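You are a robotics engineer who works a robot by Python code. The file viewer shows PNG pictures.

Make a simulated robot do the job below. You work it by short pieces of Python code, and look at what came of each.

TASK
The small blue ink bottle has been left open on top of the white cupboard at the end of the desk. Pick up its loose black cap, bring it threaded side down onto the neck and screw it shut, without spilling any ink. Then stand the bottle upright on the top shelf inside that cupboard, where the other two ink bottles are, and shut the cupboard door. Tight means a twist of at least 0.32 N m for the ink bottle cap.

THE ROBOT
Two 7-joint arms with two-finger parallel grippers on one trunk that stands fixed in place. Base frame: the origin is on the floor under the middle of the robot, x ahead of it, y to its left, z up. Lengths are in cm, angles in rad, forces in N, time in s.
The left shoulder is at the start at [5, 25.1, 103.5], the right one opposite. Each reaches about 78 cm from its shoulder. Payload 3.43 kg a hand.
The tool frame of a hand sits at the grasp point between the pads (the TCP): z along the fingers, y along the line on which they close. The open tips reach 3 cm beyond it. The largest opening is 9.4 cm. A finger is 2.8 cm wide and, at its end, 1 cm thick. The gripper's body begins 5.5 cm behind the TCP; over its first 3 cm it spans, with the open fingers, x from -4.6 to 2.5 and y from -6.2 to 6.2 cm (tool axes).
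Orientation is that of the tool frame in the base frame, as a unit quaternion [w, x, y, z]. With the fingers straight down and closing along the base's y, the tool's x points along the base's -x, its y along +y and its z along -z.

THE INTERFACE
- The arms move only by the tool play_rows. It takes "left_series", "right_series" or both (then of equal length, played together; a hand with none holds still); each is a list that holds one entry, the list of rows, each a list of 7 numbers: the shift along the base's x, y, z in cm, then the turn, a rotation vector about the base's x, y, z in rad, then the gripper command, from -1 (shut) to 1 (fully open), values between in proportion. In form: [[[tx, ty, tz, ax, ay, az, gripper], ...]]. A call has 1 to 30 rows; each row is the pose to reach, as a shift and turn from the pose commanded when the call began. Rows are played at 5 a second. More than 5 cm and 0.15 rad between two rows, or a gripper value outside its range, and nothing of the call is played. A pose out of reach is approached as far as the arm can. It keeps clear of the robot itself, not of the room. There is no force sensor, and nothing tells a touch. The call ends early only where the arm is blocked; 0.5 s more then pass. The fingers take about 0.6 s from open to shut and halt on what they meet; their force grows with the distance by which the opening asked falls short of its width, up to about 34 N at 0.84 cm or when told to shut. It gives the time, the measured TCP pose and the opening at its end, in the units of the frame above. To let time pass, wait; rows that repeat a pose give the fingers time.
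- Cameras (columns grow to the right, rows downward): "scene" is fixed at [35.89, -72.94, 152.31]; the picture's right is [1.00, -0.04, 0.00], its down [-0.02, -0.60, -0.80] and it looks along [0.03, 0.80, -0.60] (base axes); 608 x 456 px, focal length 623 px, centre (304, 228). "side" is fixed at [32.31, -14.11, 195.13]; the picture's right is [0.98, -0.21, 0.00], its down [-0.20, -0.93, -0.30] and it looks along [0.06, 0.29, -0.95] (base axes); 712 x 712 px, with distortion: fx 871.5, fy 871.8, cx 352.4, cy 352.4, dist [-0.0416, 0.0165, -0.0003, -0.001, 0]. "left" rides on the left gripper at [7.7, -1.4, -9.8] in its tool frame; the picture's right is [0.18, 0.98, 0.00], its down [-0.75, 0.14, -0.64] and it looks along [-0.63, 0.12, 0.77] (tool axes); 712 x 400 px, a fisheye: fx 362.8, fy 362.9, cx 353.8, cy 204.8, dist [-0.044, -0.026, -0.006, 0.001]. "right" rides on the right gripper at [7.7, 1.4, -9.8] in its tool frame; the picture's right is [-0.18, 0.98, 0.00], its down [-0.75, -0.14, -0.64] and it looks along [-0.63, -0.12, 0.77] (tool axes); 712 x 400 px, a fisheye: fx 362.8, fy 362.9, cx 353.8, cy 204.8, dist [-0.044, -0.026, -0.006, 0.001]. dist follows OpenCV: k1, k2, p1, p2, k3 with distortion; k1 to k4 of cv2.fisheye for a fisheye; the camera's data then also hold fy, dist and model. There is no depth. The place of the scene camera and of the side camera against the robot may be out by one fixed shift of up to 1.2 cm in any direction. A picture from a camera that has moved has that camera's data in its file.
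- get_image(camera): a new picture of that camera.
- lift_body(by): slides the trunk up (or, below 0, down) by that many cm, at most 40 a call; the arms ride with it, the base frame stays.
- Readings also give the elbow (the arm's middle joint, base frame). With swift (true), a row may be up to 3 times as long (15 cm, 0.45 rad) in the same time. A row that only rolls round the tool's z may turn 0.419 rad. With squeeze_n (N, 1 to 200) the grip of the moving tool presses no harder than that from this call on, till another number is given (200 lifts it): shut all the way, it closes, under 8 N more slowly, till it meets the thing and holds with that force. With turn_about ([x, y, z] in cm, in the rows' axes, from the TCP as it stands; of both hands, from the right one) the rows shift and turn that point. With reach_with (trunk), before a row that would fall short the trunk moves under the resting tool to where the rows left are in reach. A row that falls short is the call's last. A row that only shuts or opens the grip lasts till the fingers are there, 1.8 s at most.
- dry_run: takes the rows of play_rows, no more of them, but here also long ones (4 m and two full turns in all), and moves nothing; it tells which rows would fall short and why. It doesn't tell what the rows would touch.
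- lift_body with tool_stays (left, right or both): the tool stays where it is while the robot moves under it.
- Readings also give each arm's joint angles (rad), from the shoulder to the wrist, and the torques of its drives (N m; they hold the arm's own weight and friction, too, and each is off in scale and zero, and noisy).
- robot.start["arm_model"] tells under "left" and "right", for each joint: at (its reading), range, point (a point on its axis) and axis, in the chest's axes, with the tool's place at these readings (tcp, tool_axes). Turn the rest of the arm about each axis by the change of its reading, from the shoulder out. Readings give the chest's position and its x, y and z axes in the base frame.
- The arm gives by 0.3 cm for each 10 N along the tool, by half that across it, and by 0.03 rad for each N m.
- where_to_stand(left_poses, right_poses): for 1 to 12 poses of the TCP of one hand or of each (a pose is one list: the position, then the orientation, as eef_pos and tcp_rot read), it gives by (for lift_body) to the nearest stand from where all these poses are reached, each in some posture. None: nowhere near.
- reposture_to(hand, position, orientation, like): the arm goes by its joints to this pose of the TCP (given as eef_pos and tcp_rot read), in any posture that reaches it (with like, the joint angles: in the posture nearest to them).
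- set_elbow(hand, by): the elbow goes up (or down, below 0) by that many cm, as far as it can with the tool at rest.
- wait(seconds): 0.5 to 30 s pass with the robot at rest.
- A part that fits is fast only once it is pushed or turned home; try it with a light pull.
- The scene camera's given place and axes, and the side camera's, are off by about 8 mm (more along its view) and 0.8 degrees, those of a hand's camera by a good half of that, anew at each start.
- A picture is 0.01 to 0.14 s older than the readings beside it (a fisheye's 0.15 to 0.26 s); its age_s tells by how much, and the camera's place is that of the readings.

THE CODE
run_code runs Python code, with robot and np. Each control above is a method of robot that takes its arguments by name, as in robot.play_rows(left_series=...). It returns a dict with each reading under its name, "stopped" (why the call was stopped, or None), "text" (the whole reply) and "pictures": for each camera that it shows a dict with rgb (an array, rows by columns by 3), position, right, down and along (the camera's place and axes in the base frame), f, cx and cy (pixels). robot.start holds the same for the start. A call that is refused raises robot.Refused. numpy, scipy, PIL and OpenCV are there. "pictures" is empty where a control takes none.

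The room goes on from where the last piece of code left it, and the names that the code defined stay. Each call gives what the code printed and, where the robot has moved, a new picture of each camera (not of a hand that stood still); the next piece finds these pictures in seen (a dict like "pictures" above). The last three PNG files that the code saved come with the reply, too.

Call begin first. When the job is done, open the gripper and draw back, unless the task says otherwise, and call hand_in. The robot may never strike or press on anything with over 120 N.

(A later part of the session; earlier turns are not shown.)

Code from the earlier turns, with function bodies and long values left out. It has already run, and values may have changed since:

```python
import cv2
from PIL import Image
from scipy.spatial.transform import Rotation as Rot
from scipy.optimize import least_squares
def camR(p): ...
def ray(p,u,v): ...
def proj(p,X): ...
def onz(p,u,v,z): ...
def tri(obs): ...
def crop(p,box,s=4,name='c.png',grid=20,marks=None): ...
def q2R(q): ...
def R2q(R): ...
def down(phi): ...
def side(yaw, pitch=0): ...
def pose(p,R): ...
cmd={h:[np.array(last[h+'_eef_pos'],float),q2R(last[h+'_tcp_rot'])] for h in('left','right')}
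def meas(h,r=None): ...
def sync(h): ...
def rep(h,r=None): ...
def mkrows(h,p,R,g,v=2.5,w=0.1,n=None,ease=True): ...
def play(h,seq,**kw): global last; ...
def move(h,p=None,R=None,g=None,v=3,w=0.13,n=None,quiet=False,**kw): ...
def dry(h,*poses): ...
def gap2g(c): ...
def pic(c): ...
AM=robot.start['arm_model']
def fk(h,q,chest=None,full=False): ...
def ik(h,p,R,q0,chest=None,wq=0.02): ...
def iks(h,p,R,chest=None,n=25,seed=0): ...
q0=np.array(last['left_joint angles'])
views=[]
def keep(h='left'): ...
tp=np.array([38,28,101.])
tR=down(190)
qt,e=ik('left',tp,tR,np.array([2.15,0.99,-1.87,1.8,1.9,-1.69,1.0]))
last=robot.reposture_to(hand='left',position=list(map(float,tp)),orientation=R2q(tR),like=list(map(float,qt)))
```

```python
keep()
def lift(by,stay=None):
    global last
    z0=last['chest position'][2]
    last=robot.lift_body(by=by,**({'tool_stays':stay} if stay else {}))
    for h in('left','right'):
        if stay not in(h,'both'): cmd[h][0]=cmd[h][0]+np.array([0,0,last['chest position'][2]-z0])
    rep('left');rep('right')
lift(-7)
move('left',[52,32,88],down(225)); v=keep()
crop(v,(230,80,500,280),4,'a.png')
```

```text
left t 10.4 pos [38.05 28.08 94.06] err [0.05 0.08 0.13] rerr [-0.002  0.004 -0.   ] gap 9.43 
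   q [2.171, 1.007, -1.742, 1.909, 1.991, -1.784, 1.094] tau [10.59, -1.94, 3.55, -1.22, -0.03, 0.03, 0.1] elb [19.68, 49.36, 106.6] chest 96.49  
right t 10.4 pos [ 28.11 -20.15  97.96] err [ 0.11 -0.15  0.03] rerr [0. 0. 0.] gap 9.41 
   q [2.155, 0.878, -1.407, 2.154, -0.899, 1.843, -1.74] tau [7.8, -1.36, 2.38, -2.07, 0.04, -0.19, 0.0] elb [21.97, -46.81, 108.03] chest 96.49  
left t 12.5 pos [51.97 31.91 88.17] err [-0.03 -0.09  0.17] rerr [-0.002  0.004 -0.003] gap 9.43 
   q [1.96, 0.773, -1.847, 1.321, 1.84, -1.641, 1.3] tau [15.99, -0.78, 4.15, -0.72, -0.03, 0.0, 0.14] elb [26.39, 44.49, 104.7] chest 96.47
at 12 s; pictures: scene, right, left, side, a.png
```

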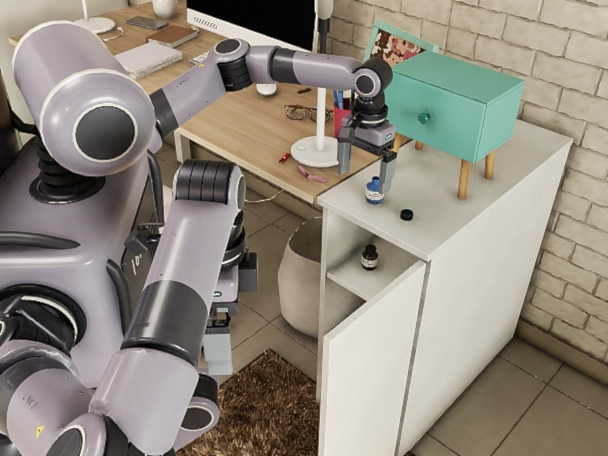

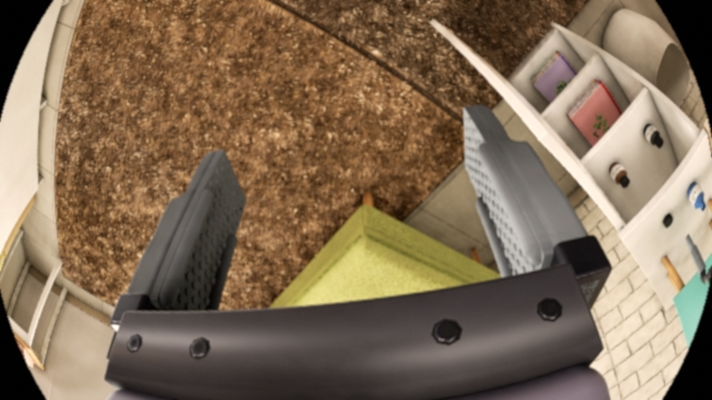

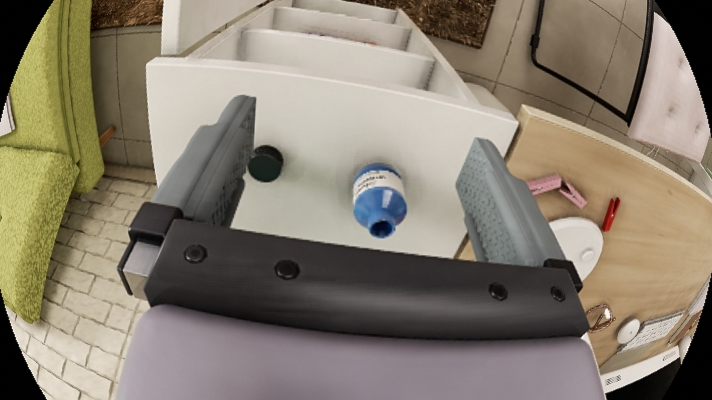

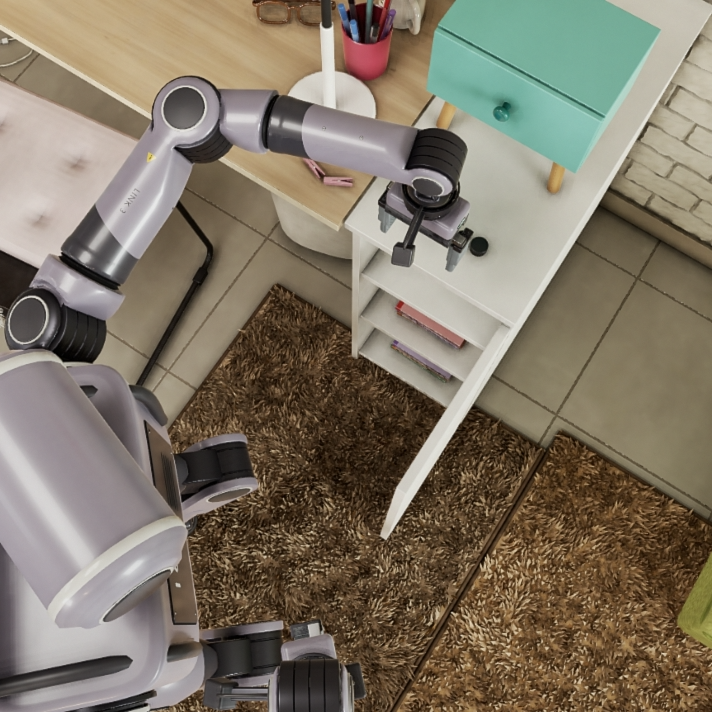

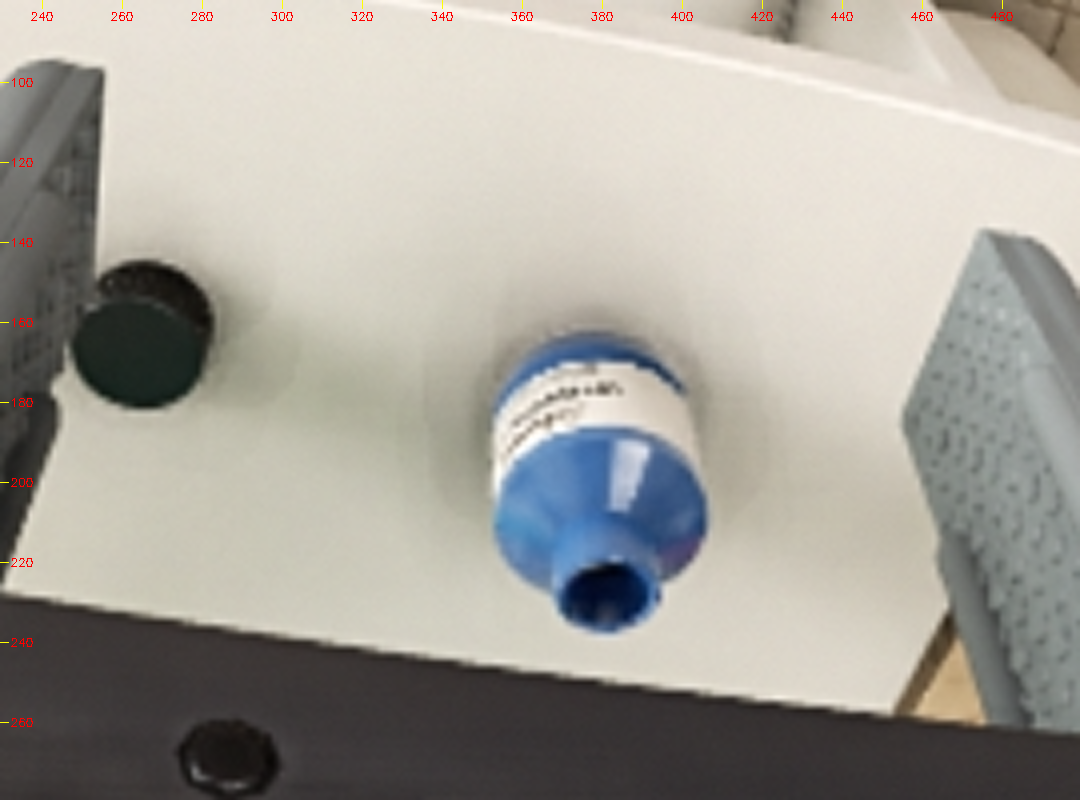

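```python
for p,phi in (([55,34,85.5],225),([57.5,33,85.5],270),([56,35.5,86],300),([55,38,85.5],180),([55,39,86],150),([56.5,38.5,85],215)):
    ok=move('left',p,down(phi))
    if not ok: break
    robot.wait(seconds=0.5); v=keep()
ims=[v['rgb'] for v in views[3:]]
Image.fromarray(np.vstack([np.hstack(ims[i:i+2]) for i in range(0,len(ims)-1,2)])).save('a.png')
```

```text
left t 13.6 pos [55.14 33.88 85.52] err [ 0.14 -0.12  0.02] rerr [-0.002  0.004 -0.004] gap 9.43 
   q [1.878, 0.716, -1.848, 1.136, 1.813, -1.604, 1.171] tau [17.08, -0.42, 3.75, -0.57, -0.05, 0.0, 0.13] elb [27.93, 43.0, 103.37] chest 96.47  
left t 16.4 pos [57.48 33.06 85.63] err [-0.02  0.06  0.13] rerr [-0.003 -0.     0.003] gap 9.43 
   q [1.894, 0.597, -1.936, 0.963, 1.892, -1.581, 1.892] tau [17.67, -0.36, 3.41, -1.02, 0.0, 0.0, -0.01] elb [29.69, 40.13, 103.79] chest 96.23  
left t 18.7 pos [56.02 35.54 85.99] err [ 0.02  0.04 -0.01] rerr [-0.004 -0.002 -0.   ] gap 9.43 
   q [1.923, 0.686, -1.944, 1.044, 1.88, -1.581, 2.403] tau [16.51, -1.7, 3.62, -1.28, 0.04, -0.04, 0.01] elb [28.19, 42.3, 104.3] chest 96.23  
left t 24.6 pos [55.01 38.03 85.5 ] err [0.01 0.03 0.  ] rerr [ 0.     0.    -0.002] gap 9.43 
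   q [1.871, 0.768, -1.845, 1.084, 1.789, -1.616, 0.29] tau [16.04, -1.15, 3.81, -0.84, 0.09, -0.12, 0.0] elb [26.79, 44.49, 102.9] chest 96.55  
left t 26.8 pos [54.96 38.97 85.91] err [-0.04 -0.03 -0.09] rerr [-0.002  0.001  0.002] gap 9.43 
   q [1.873, 0.777, -1.831, 1.059, 1.782, -1.635, -0.262] tau [16.03, -0.91, 3.62, -0.44, 0.05, 0.0, 0.02] elb [26.66, 44.62, 102.75] chest 96.52  
left t 30.5 pos [56.56 38.5  85.02] err [0.06 0.   0.02] rerr [-0.002 -0.001 -0.002] gap 9.43 
   q [1.864, 0.705, -1.873, 0.958, 1.813, -1.611, 0.834] tau [17.21, -0.59, 3.5, -0.55, 0.01, -0.01, 0.07] elb [28.02, 42.97, 102.22] chest 95.96
at 31 s; pictures: scene, left, side, a.png
```

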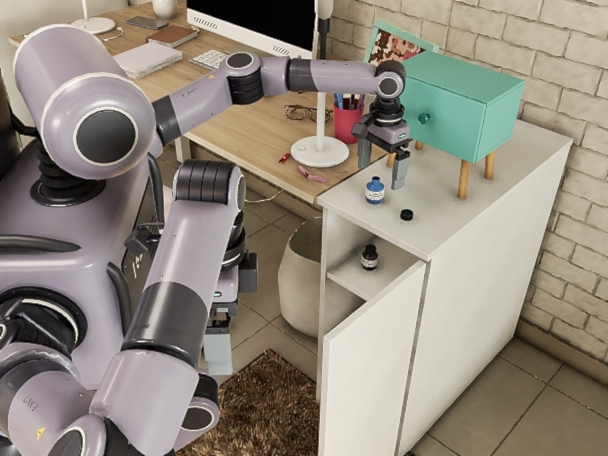

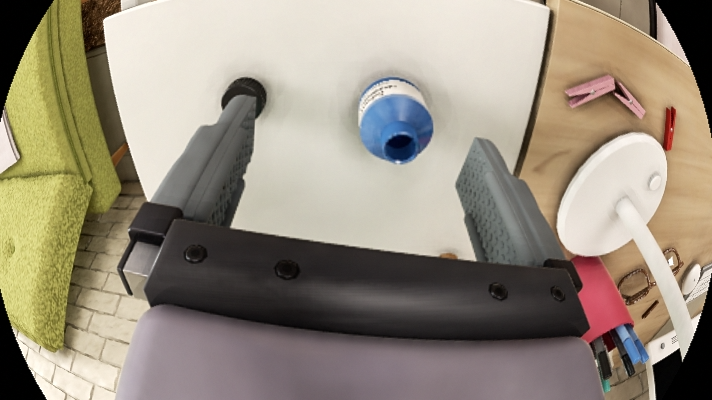

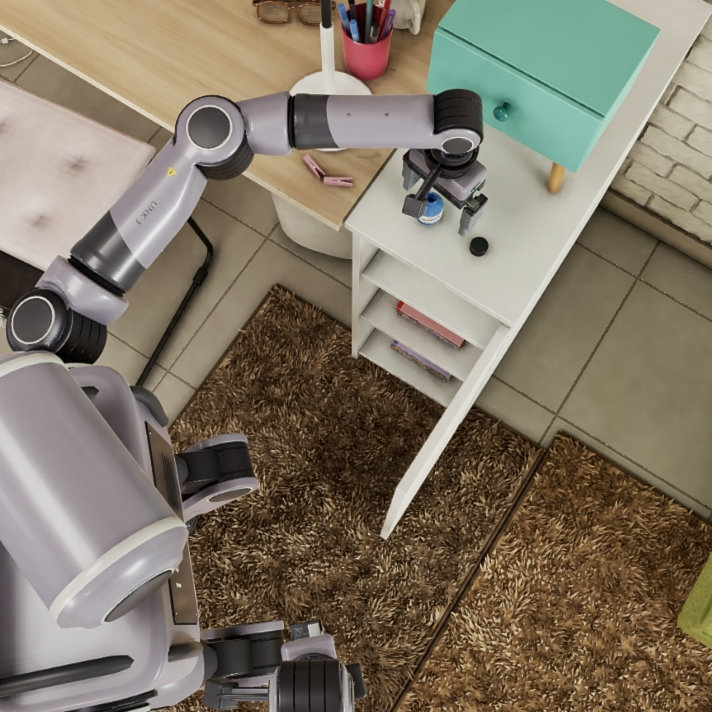

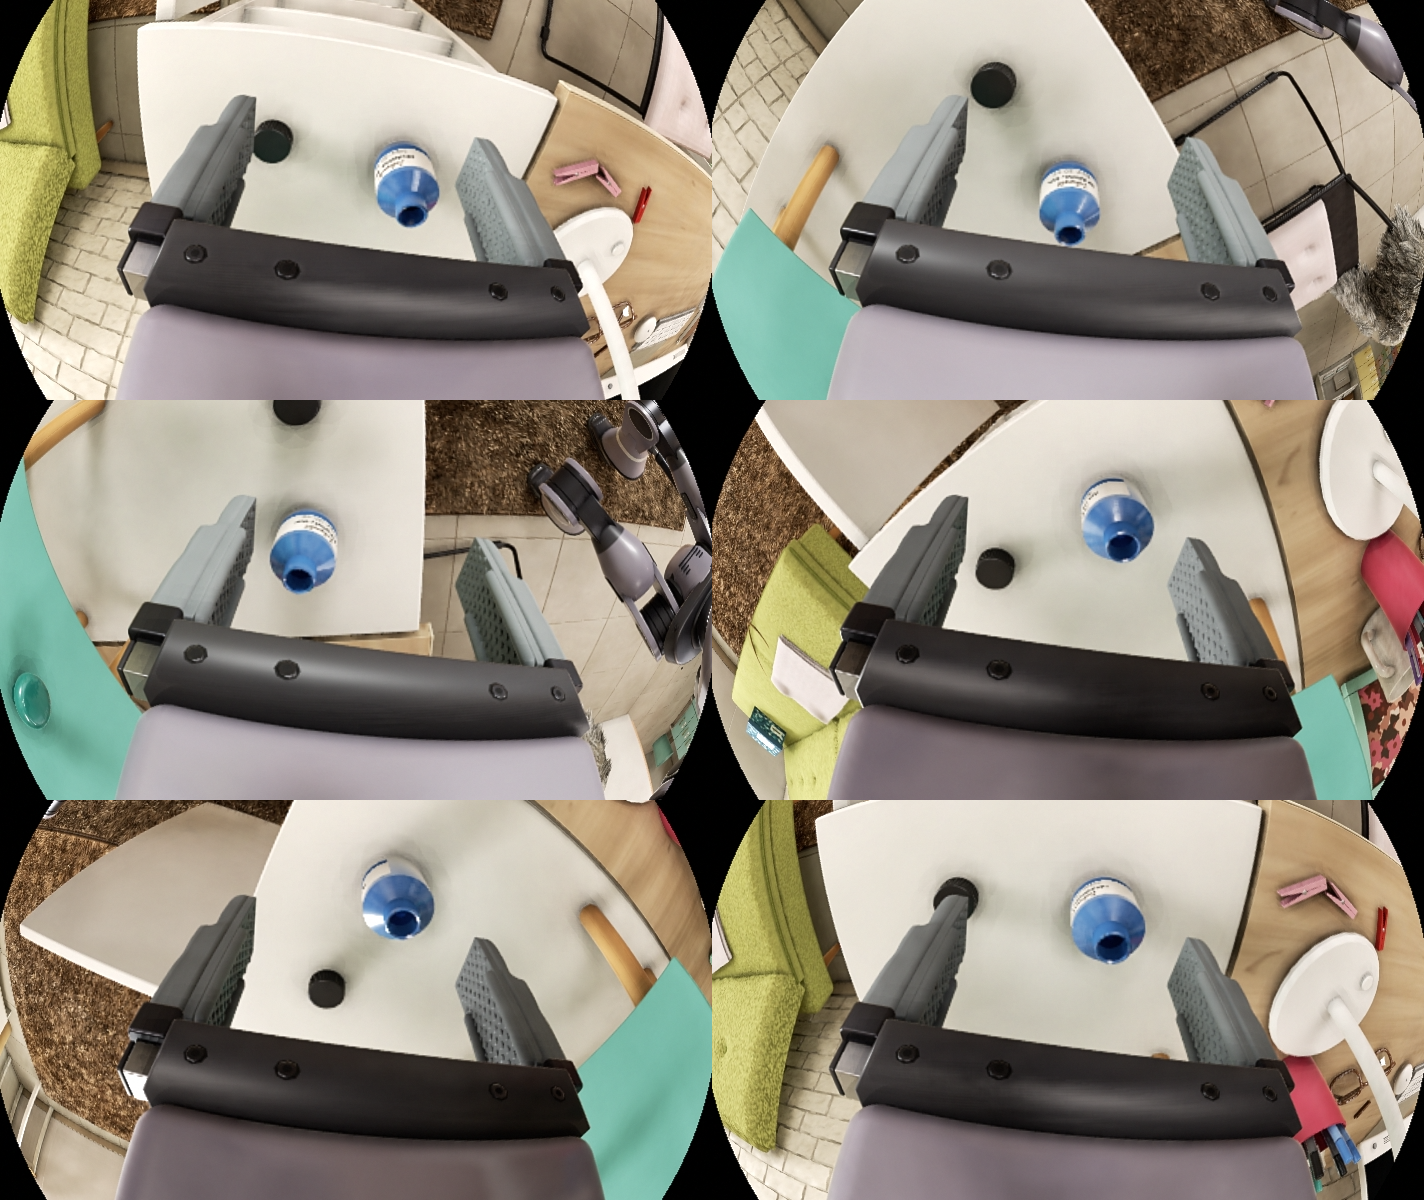

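```python
from scipy.ndimage import map_coordinates, gaussian_filter
def rays(p,uv):
    uv=np.asarray(uv,float)
    K=np.array([[p['f'],0,p['cx']],[0,p.get('fy',p['f']),p['cy']],[0,0,1.]])
    m=p.get('model')
    if m=='fisheye': n=cv2.fisheye.undistortPoints(uv[None].copy(),K,np.array(p['dist'],float))[0]
    elif m=='radial': n=cv2.undistortPoints(uv[:,None].copy(),K,np.array(p['dist'],float))[:,0]
    else: n=(uv-[p['cx'],p['cy']])/p['f']
    d=np.c_[n,np.ones(len(n))]; return d/np.linalg.norm(d,axis=1)[:,None]
def corr(p,c):
    # c: shift (tool axes), rotvec (tool axes)
    q=dict(p); T=p['tR'].as_matrix()
    q['position']=np.array(p['position'])+T@c[:3]
    M=Rot.from_rotvec(T@c[3:6]).as_matrix()@camR(p).T
    q['right'],q['down'],q['along']=M.T; return q
def subcont(score,thr,seed,rad,up=4):
    u,v=map(int,seed); H,W=score.shape
    x0,x1,y0,y1=max(0,u-rad),min(W,u+rad),max(0,v-rad),min(H,v+rad)
    s=cv2.resize(score[y0:y1,x0:x1].astype(np.float32),None,fx=up,fy=up,interpolation=cv2.INTER_CUBIC)
    m=(s>thr).astype(np.uint8)
    cs,_=cv2.findContours(m,cv2.RETR_EXTERNAL,cv2.CHAIN_APPROX_NONE)
    cs=[c for c in cs if cv2.contourArea(c)>300]
    out=[]
    for c in cs:
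        c=c[:,0].astype(float); out.append((c+.5)/up-.5+[x0,y0])
    return out
def cap_pts(v,X,rad=34):
    im=v['rgb'].astype(float); g=im.mean(2); s=proj(v,X)[0]
    if not(15<s[1]<385): return None
    cs=subcont(-g,-115,s,rad)
    c=min(cs,key=lambda c:np.linalg.norm(c.mean(0)-s))
    d=np.linalg.norm(c-s,axis=1)
    # keep only points with bright outside
    nrm=(c-s)/d[:,None]; o=c+nrm*3.5; i=c-nrm*3
    go=map_coordinates(g,o[:,::-1].T,order=1); gi=map_coordinates(g,i[:,::-1].T,order=1)
    return c[(go>150)&(gi<65)][::6]
def bot_pts(v,X,rad=60):
    im=v['rgb'].astype(float); b=im[...,2]-im[...,0]; g=im.mean(2); s=proj(v,X)[0]
    cs=subcont(b,30,s,rad); c=np.vstack(cs)
    hull=cv2.convexHull(c.astype(np.float32))
    dd=np.array([cv2.pointPolygonTest(hull,(float(a),float(b_)),True) for a,b_ in c])
    return c[dd<0.6][::6]
capX=[62,34,74.5];botX=[55.9,41,76.5]
OB=[]
tiles=[]
for v in views[1:]:
    cp=cap_pts(v,capX); bp=bot_pts(v,botX); OB.append((v,cp,bp))
    s=proj(v,botX)[0].astype(int); y0=max(0,s[1]-60)
    tiles.append(crop(v,(s[0]-55,y0,s[0]+55,y0+120),3,None,0,bp))
Image.fromarray(np.vstack([np.hstack(tiles[:4]),np.hstack(tiles[4:8])])).save('a.png')
print([(None if c is None else len(c),len(b)) for v,c,b in OB])
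```

```text
[(39, 47), (41, 75), (57, 90), (53, 81), (None, 98), (59, 102), (58, 116), (45, 108)]
at 31 s; pictures: a.png
```

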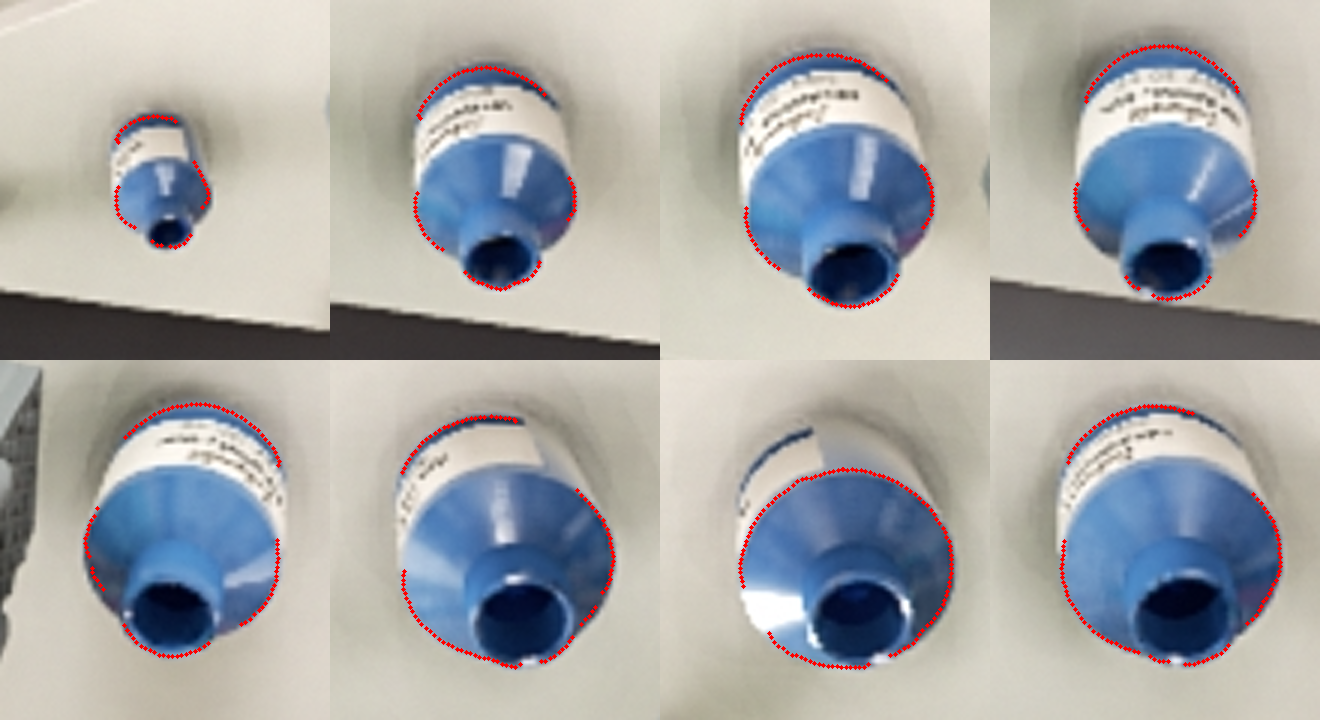

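```python
def circ_res(o,d,cx,cy,z,r):
    t=(z-o[2])/d[:,2]; P=o[:2]+d[:,:2]*t[:,None]; return np.hypot(P[:,0]-cx,P[:,1]-cy)-r
def cyl_res(o,d,cx,cy,z0,z1,r):
    A=o[:2]+d[:,:2]*((z0-o[2])/d[:,2])[:,None]; B=o[:2]+d[:,:2]*((z1-o[2])/d[:,2])[:,None]
    C=np.array([cx,cy]); e=B-A; s=np.clip(((C-A)*e).sum(1)/(e*e).sum(1),0,1)
    return np.linalg.norm(A+e*s[:,None]-C,axis=1)-r
OBd=[(v,None if c is None else rays(v,c),rays(v,b)) for v,c,b in OB]
def resid(x,per=False):
    c=x[:6]; z0,bx,by,rb,hb,rn,ht,cx,cy,rc,hc=x[6:17]; out=[]
    for k,(v,cd,bd) in enumerate(OBd):
        q=corr(v,c); o=q['position']+x[17+3*k:20+3*k]; M=camR(q); sc=363/np.linalg.norm(o-[bx,by,z0+3])
        d=bd@M
        r=np.stack([circ_res(o,d,bx,by,z0,rb-0.05),circ_res(o,d,bx,by,z0+hb,rb),circ_res(o,d,bx,by,z0+ht,rn)])
        rr=[r[np.abs(r).argmin(0),np.arange(r.shape[1])]*sc]
        if cd is not None: rr.append(cyl_res(o,cd@M,cx,cy,z0,z0+hc,rc)*sc)
        out.append(np.concatenate(rr)*0.4)
    if per: return [round(float(np.sqrt((a**2).mean())/0.4),2) for a in out]
    return np.concatenate(out+[c[:3]/0.3,c[3:]/0.006,x[17:]/0.05])
x0=np.r_[np.zeros(6),73.7,55.9,41,2.05,3.4,0.9,6.0,62,34,1.25,1.4,np.zeros(3*len(OBd))]
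r=least_squares(resid,x0,loss='soft_l1',f_scale=1.0,x_scale='jac')
X=r.x; print('cam',X[:6]);print(dict(zip('z0,bx,by,rb,hb,rn,ht,cx,cy,rc,hc'.split(','),X[6:17].round(2))));print(X[17:].reshape(-1,3));print(resid(X,True))
print(np.sqrt(np.diag(np.linalg.inv(r.jac.T@r.jac)))[:17])
```

```text
cam [-0.073 -0.431  0.007  0.004 -0.001 -0.02 ]
{'z0': np.float64(74.18), 'bx': np.float64(55.96), 'by': np.float64(40.79), 'rb': np.float64(1.96), 'hb': np.float64(3.29), 'rn': np.float64(0.9), 'ht': np.float64(5.27), 'cx': np.float64(62.07), 'cy': np.float64(34.02), 'rc': np.float64(1.39), 'hc': np.float64(0.97)}
[[ 0.005  0.021  0.02 ]
 [-0.14   0.025 -0.009]
 [ 0.033 -0.043 -0.061]
 [-0.024  0.035 -0.031]
 [ 0.059 -0.025 -0.026]
 [ 0.012  0.029  0.018]
 [-0.031 -0.101  0.09 ]
 [ 0.014  0.005  0.018]]
[0.72, 0.66, 0.61, 0.53, 0.52, 0.69, 0.9, 1.31]
[0.103 0.077 0.3   0.004 0.003 0.005 0.382 0.049 0.054 0.022 0.072 0.059 0.099 0.068 0.065 0.024 0.068]
at 31 s; pictures: none, as the robot has not moved
```

```python
CL=X[:6].copy()
v=views[-2]; q=corr(v,CL)
def tool2w(v,P): return v['tp']+v['tR'].apply(np.array(P,float))
tips=[[sx*1.4,sy*4.715,3] for sy in(-1,1) for sx in(1,-1)]
m=proj(q,tool2w(v,tips)); print(m, proj(v,tool2w(v,tips)))
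a=crop(v,(190,80,290,230),6,None,10,m); b=crop(v,(440,110,540,260),6,None,10,m)
Image.fromarray(np.hstack([a,b])).save('a.png')
```

```text
[[249.72  104.775]
 [246.505 162.74 ]
 [475.691 147.666]
 [452.949 197.818]] [[240.887 107.272]
 [239.794 164.844]
 [468.451 144.905]
 [447.25  195.89 ]]
at 31 s; pictures: a.png
```

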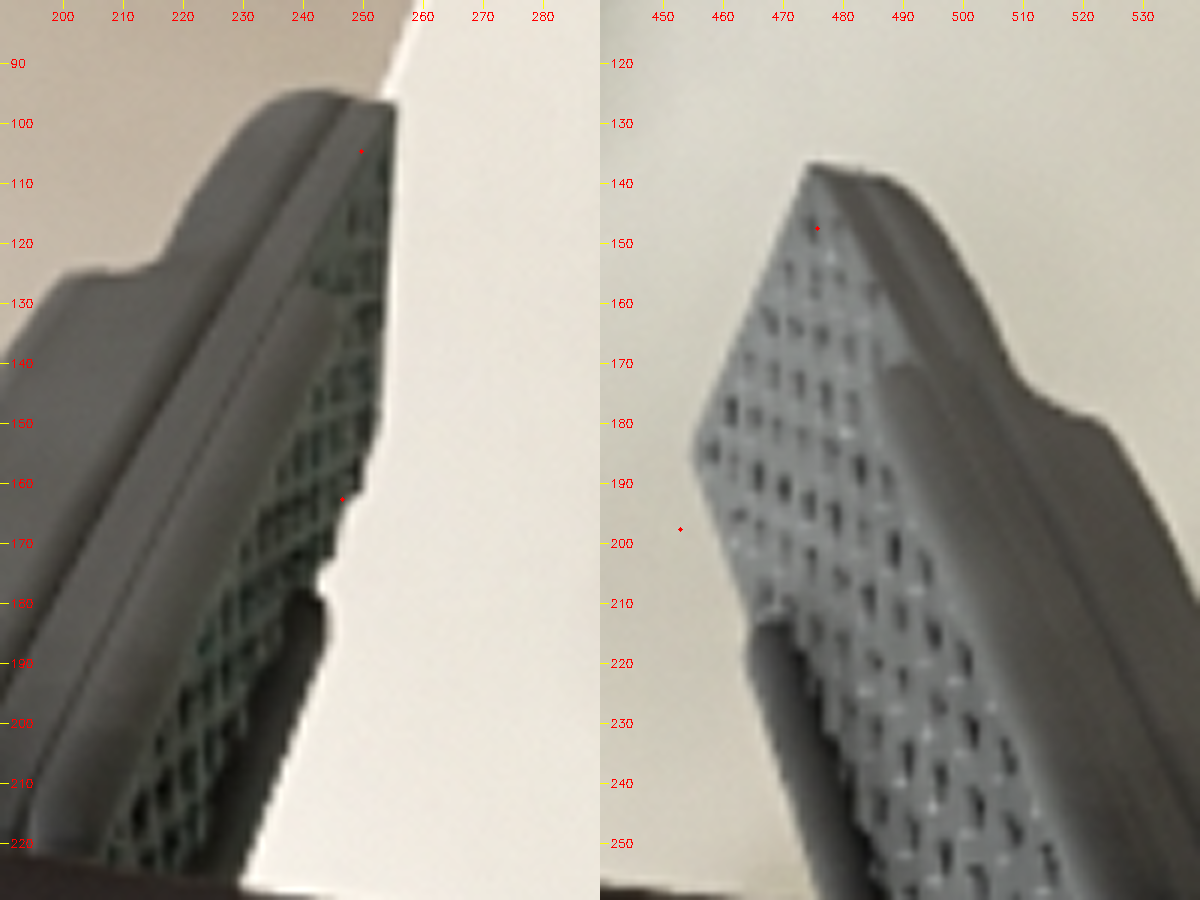

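```python
tipsL=np.array([[255.5,96.5],[252.5,152],[474.5,136.5],[455,185]])
def resid2(x):
    w=x[-1]; v=views[-2]; q=corr(v,x[:6])
    T=[[sx*w,sy*4.715,3] for sy in(-1,1) for sx in(1,-1)]
    e=(proj(q,tool2w(v,T))-tipsL).ravel()
    return np.r_[resid(x[:-1]),e/1.0]
r=least_squares(resid2,np.r_[X,1.4],loss='soft_l1',f_scale=1.0,x_scale='jac')
X2=r.x; print('cam',X2[:6],'w',X2[-1],r.fun[-8:]);print(dict(zip('z0,bx,by,rb,hb,rn,ht,cx,cy,rc,hc'.split(','),X2[6:17].round(2).tolist())));print(X2[17:-1].reshape(-1,3));print(resid(X2[:-1],True))
```

```text
cam [-0.237 -0.545 -0.648 -0.001 -0.001 -0.016] w 1.3615925728215474 [-0.086 -0.26  -0.744 -0.278 -0.508  0.694 -1.884  0.476]
{'z0': 75.09, 'bx': 56.06, 'by': 40.73, 'rb': 1.95, 'hb': 3.23, 'rn': 0.88, 'ht': 5.22, 'cx': 62.05, 'cy': 34.01, 'rc': 1.37, 'hc': 0.95}
[[ 0.011  0.057  0.031]
 [-0.138  0.046 -0.006]
 [ 0.013 -0.029 -0.068]
 [-0.042  0.004 -0.054]
 [ 0.108 -0.102 -0.043]
 [ 0.016  0.066  0.032]
 [ 0.002 -0.038  0.117]
 [-0.007 -0.016  0.018]]
[0.7, 0.68, 0.61, 0.5, 0.5, 0.68, 0.96, 1.31]
at 31 s; pictures: none, as the robot has not moved
```

```python
CL=X2[:6].copy()
dry('left',([62.05,34,85],down(225)),([62.05,34,80],down(225)),([62.05,34,77],down(225)))
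move('left',[59,35.5,85],down(225),g=gap2g(5.5))
move('left',[62.05,34,82],down(225),v=1.5)
v=keep(); q=corr(v,CL)
def ring(cx,cy,z,r,n=24): a=np.linspace(0,2*np.pi,n,endpoint=False); return np.c_[cx+r*np.cos(a),cy+r*np.sin(a),np.full(n,z)]
crop(v,(240,40,480,240),4,'a.png',20,proj(q,ring(62.05,34.01,76.04,1.37)))
```

```text
every row is in reach
left t 32.1 pos [58.98 35.46 85.18] err [-0.02 -0.04  0.18] rerr [-0.002  0.004  0.003] gap 5.5 
   q [1.833, 0.565, -1.883, 0.799, 1.848, -1.607, 0.995] tau [18.42, -0.26, 3.0, -0.74, -0.01, 0.01, 0.11] elb [30.48, 39.39, 102.68] chest 96.31  
left t 33.5 pos [62.06 34.   82.17] err [0.01 0.   0.17] rerr [-0.003  0.001  0.003] gap 5.5 
   q [1.716, 0.363, -1.861, 0.443, 1.845, -1.595, 0.85] tau [19.19, -0.13, 1.93, -1.12, 0.02, -0.16, 0.02] elb [33.27, 33.67, 100.0] chest 96.31
at 33 s; pictures: scene, left, side, a.png
```

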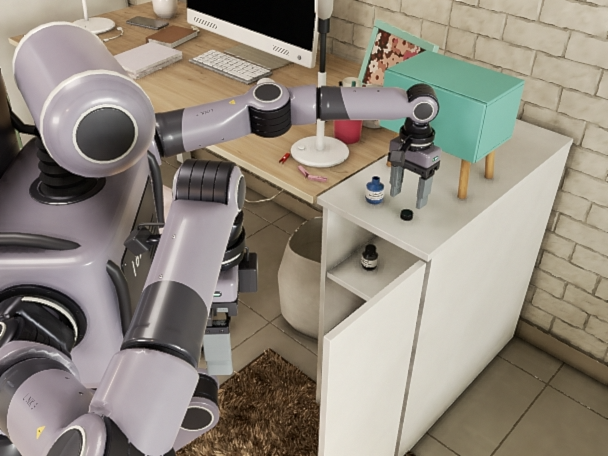

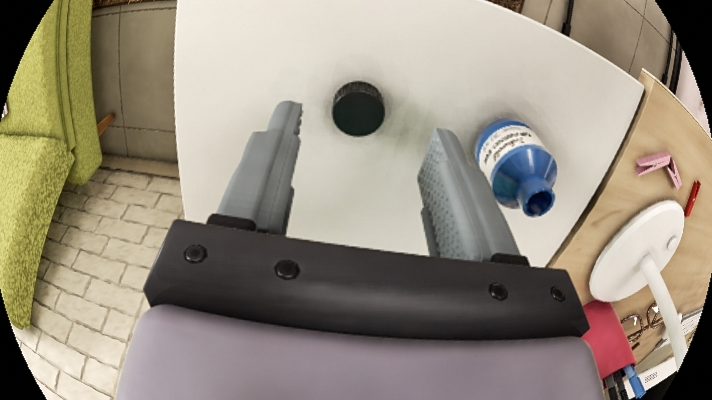

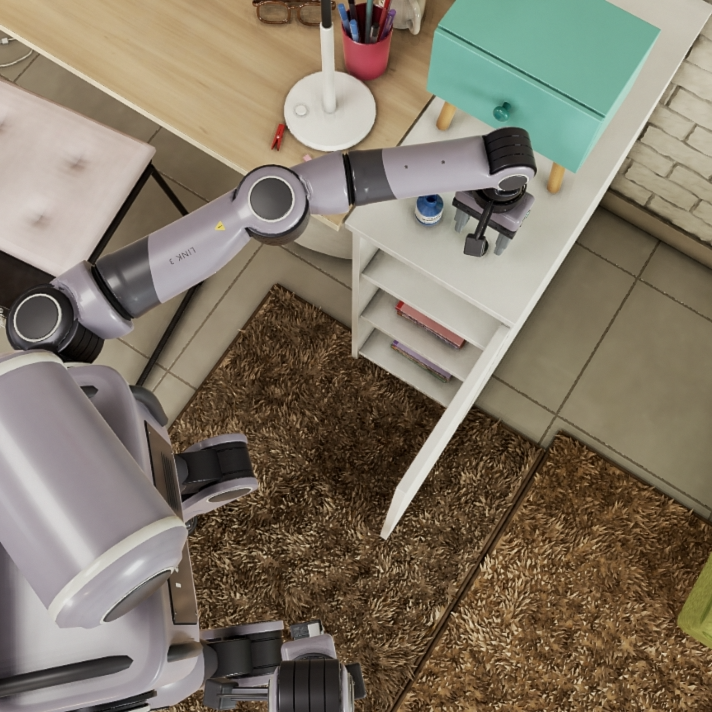

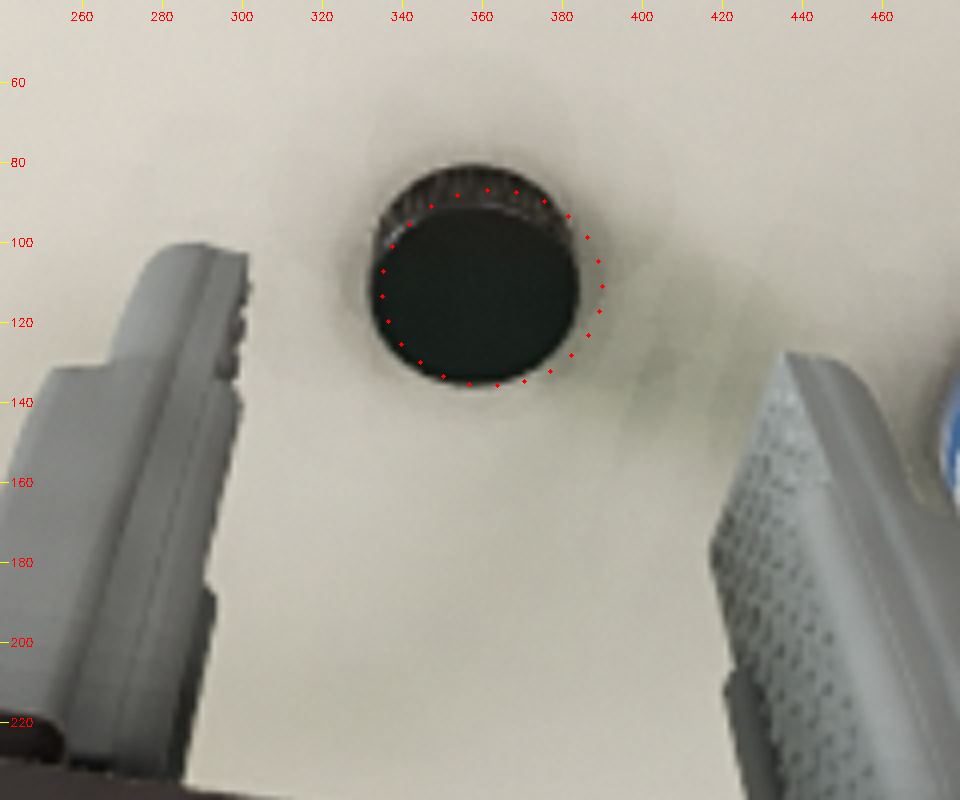

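```python
OB.append((v,cap_pts(v,[62.05,34,75.5],45),None))
move('left',[62.1,33.9,79.6],down(225),v=1.0)
v=keep(); OB.append((v,cap_pts(v,[62.05,34,75.5],50),None))
OBd=[(v,None if c is None else rays(v,c),None if b is None else rays(v,b)) for v,c,b in OB]
tipsL2=np.array([[301.5,103],[436,127.5],[417,177]])
def resid(x,per=False):
    c=x[:6]; z0,bx,by,rb,hb,rn,ht,cx,cy,rc,hc,w,go=x[6:19]; out=[]
    for k,(v,cd,bd) in enumerate(OBd):
        q=corr(v,c); o=q['position']+x[19+3*k:22+3*k]; M=camR(q); rr=[]
        if bd is not None:
            d=bd@M; sc=363/np.linalg.norm(o-[bx,by,z0+3])
            r=np.stack([circ_res(o,d,bx,by,z0,rb-0.05),circ_res(o,d,bx,by,z0+hb,rb),circ_res(o,d,bx,by,z0+ht,rn)])
            rr=[r[np.abs(r).argmin(0),np.arange(r.shape[1])]*sc]
        if cd is not None: rr.append(cyl_res(o,cd@M,cx,cy,z0,z0+hc,rc)*363/np.linalg.norm(o-[cx,cy,z0]))
        out.append(np.concatenate(rr)*0.4)
    v=views[3]; q=corr(v,c)
    e=(proj(q,tool2w(v,[[sx*w,sy*(4.715+go),3] for sy in(-1,1) for sx in(1,-1)]))-tipsL).ravel()
    g=2.75+go
    e2=(proj(q,tool2w(v,[[w,-g,3],[w,g,3],[-w,g,3]]))-tipsL2).ravel()
    if per: return [round(float(np.sqrt((a**2).mean())/0.4),2) for a in out],e,e2
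    return np.concatenate(out+[c[:3]/0.4,c[3:]/0.008,x[19:]/0.07,e,e2])
x0=np.r_[X2[:17],1.36,0,np.zeros(3*len(OBd))]
r=least_squares(resid,x0,loss='soft_l1',f_scale=1.0,x_scale='jac')
X3=r.x; print('cam',X3[:6]);print(dict(zip('z0,bx,by,rb,hb,rn,ht,cx,cy,rc,hc,w,go'.split(','),X3[6:19].round(2).tolist())));print(X3[19:].reshape(-1,3));print(resid(X3,True))
crop(v,(240,40,480,240),4,'a.png',20,OB[-1][1])
```

```text
left t 34.7 pos [62.11 33.82 79.68] err [ 0.01 -0.08  0.08] rerr [-0.003  0.001  0.003] gap 5.5 
   q [1.676, 0.379, -1.85, 0.48, 1.829, -1.55, 0.871] tau [19.62, 0.32, 2.0, -1.12, 0.05, -0.08, 0.0] elb [33.59, 34.25, 98.7] chest 96.31  
cam [-0.08  -0.701 -0.815 -0.003  0.001 -0.013]
{'z0': 74.87, 'bx': 56.14, 'by': 40.71, 'rb': 1.99, 'hb': 3.24, 'rn': 0.91, 'ht': 5.27, 'cx': 62.2, 'cy': 33.84, 'rc': 1.41, 'hc': 0.94, 'w': 1.37, 'go': 0.12}
[[ 0.003  0.057  0.049]
 [-0.182  0.022 -0.012]
 [ 0.016 -0.051 -0.101]
 [-0.082 -0.074 -0.118]
 [ 0.054 -0.227 -0.048]
 [ 0.083  0.094  0.065]
 [ 0.101 -0.008  0.181]
 [ 0.032  0.014  0.03 ]
 [-0.091  0.008 -0.013]
 [-0.03   0.026  0.001]]
([0.77, 0.64, 0.55, 0.45, 0.5, 0.59, 0.84, 1.12, 0.24, 0.27], array([-0.322, -0.126, -0.776, -0.775,  0.26 ,  0.602, -0.713, -0.071]), array([-0.22 , -0.333, -1.434,  0.09 , -0.581,  0.921]))
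at 35 s; pictures: scene, left, side, a.png
```

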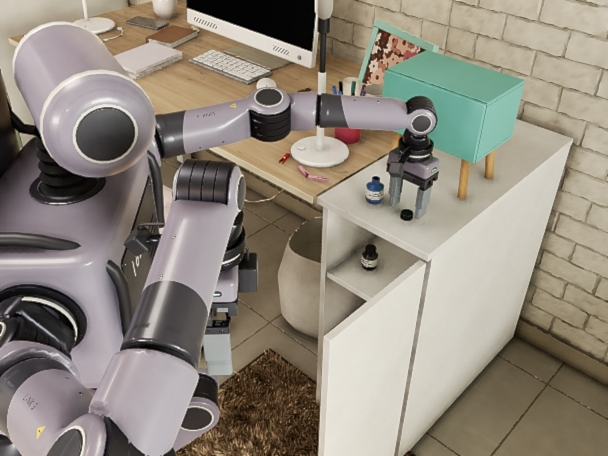

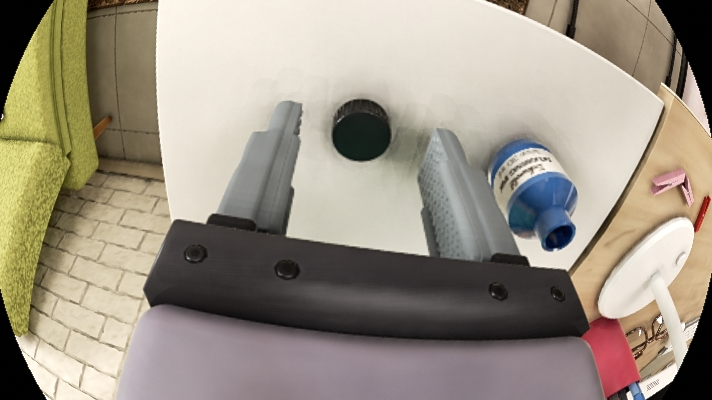

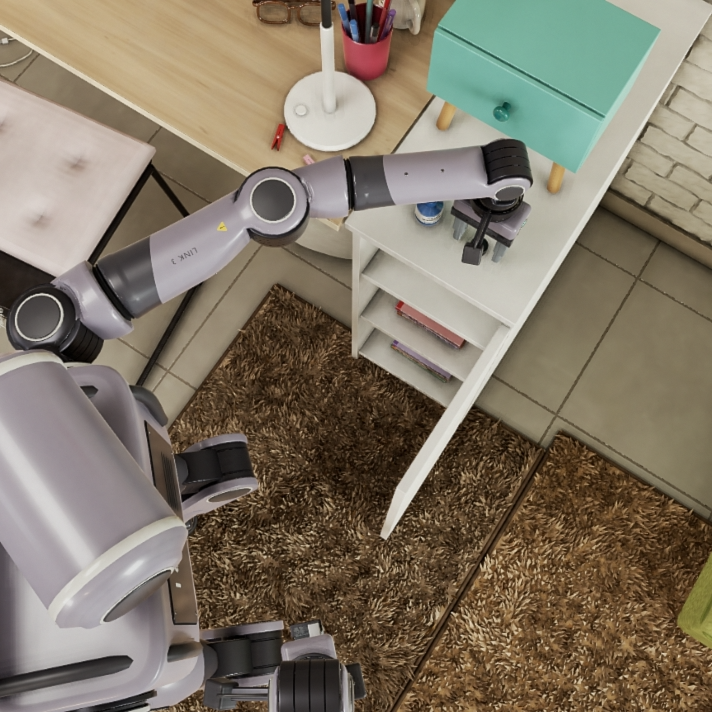

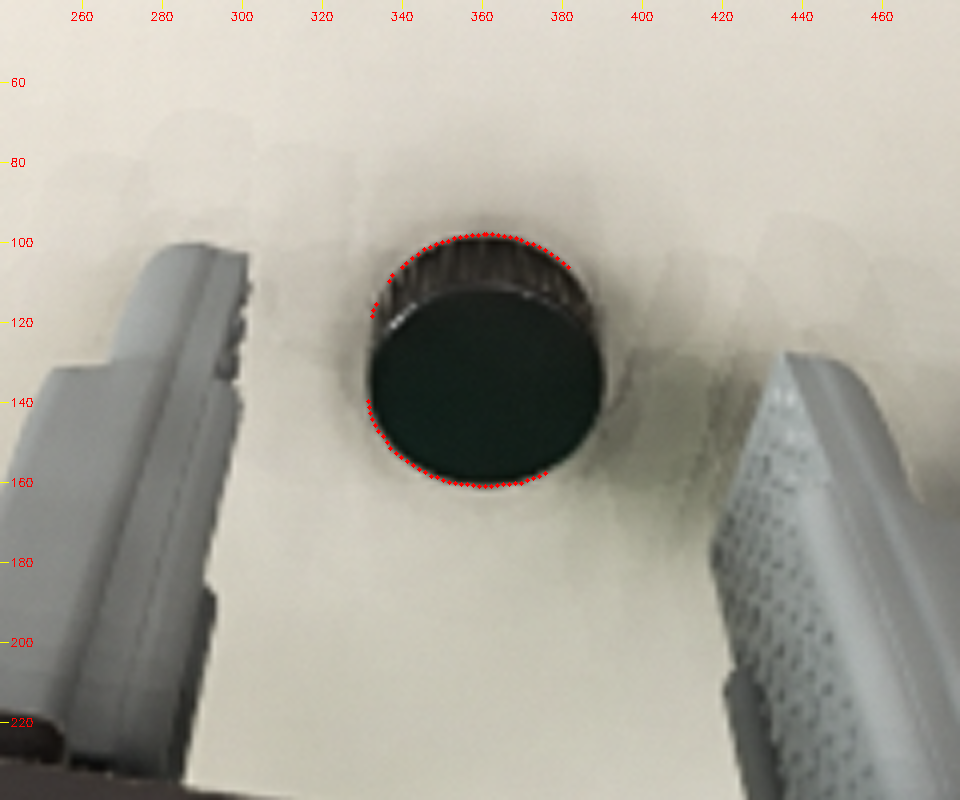

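```python
CL=X3[:6].copy()
t0=None
for z in (78.6,78.3,78.1,77.9,77.7,77.5,77.3,77.1,76.9):
    move('left',[62.25,33.85,z],down(225),v=0.7,quiet=True)
    p,R=meas('left'); tau=last['left_joint torques']; print(z,p,tau,last['chest position'][2])
    if t0 is None: t0=tau[0]
    if t0-tau[0]>3 or p[2]-z>0.32: break
```

```text
78.6 [62.19 33.8  78.59] [19.77, 0.17, 1.94, -0.84, 0.02, 0.01, 0.05] 96.31
78.3 [62.29 33.88 78.51] [19.4, 0.04, 1.94, -1.15, 0.0, -0.02, 0.05] 96.31
78.1 [62.15 33.86 78.19] [19.42, 0.66, 1.9, -0.6, -0.02, -0.02, 0.11] 96.31
77.9 [62.39 33.93 78.07] [19.6, 0.09, 1.91, -0.78, 0.01, -0.04, 0.09] 96.31
77.7 [62.25 33.85 77.89] [19.39, 0.06, 1.97, -1.12, 0.02, -0.05, 0.02] 96.31
77.5 [62.15 33.91 77.62] [19.14, 0.37, 1.96, -0.56, 0.01, 0.02, 0.11] 96.31
77.3 [62.4  33.74 77.52] [17.83, 0.61, 1.14, -1.14, -0.26, 0.16, 0.09] 96.32
77.1 [62.39 33.74 77.52] [14.5, -0.06, 1.4, -0.73, 0.03, 0.1, 0.08] 96.32
at 39 s; pictures: scene, left, side
```

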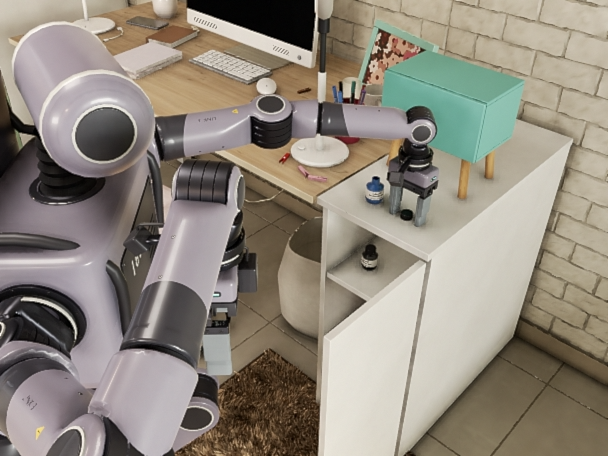

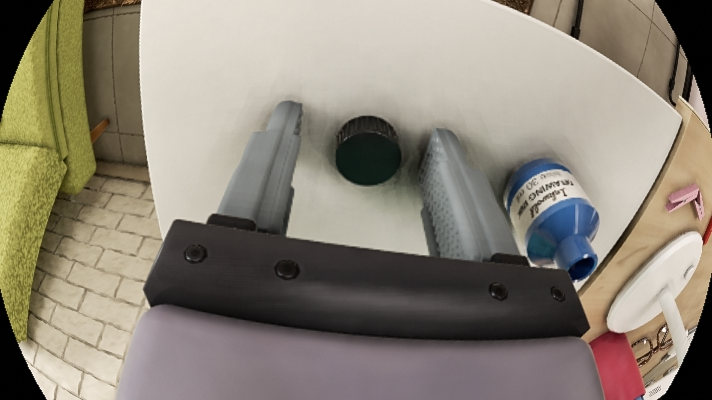

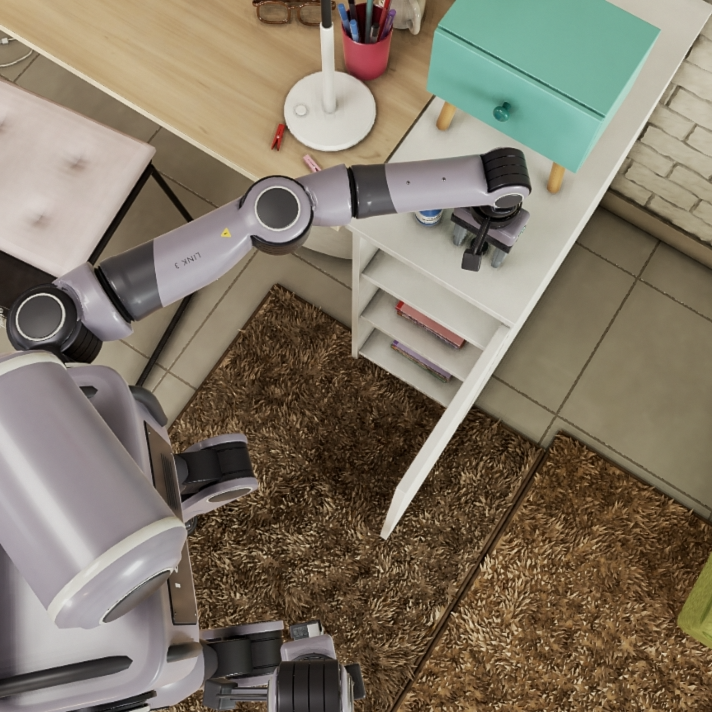

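```python
ZT=74.52
v=keep(); cp=cap_pts(v,[62.2,33.84,75.3],52); q=corr(v,CL); d=rays(v,cp)@camR(q)
r=least_squares(lambda x:cyl_res(q['position'],d,x[0],x[1],x[2],x[2]+x[3],1.39),[62.2,33.8,74.5,1],loss='soft_l1',f_scale=0.03)
print(r.x,len(cp),v['tR'].inv().apply(r.x[:3]-v['tp']))
move('left',[62.27,33.85,77.7],v=0.7)
def setgrip(h,g,n=None,hold=2):
    kw={'squeeze_n':n} if n else {}
    play(h,[(cmd[h][0],cmd[h][1],g)]*hold,**kw); rep(h)
setgrip('left',-1,20,3)
move('left',[62.0,33.85,80.5],v=1.0)
v=keep(); crop(v,(260,60,480,240),4,'a.png')
```

```text
[62.396 34.026 74.62   1.215] 26 [-0.207  0.197  2.9  ]
left t 40.0 pos [62.36 33.84 77.7 ] err [ 0.09 -0.01  0.  ] rerr [-0.003  0.001  0.003] gap 5.49 
   q [1.634, 0.361, -1.834, 0.44, 1.817, -1.524, 0.853] tau [20.55, 0.23, 1.93, -0.91, 0.02, -0.16, 0.08] elb [33.6, 34.13, 97.6] chest 96.31  
left t 41.9 pos [62.37 33.84 77.74] err [ 0.1  -0.01  0.04] rerr [-0.003  0.001  0.003] gap 2.63 
   q [1.634, 0.36, -1.834, 0.44, 1.817, -1.525, 0.853] tau [19.98, 0.41, 1.8, -0.8, 0.03, -0.06, 0.07] elb [33.6, 34.13, 97.6] chest 96.31  
left t 43.3 pos [62.02 33.84 80.66] err [ 0.02 -0.01  0.16] rerr [-0.003  0.003  0.003] gap 2.63 
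   q [1.688, 0.386, -1.819, 0.492, 1.803, -1.573, 0.88] tau [20.09, -0.15, 1.99, -0.98, 0.03, -0.15, 0.04] elb [33.39, 34.4, 99.14] chest 96.31
at 43 s; pictures: scene, left, side, a.png
```

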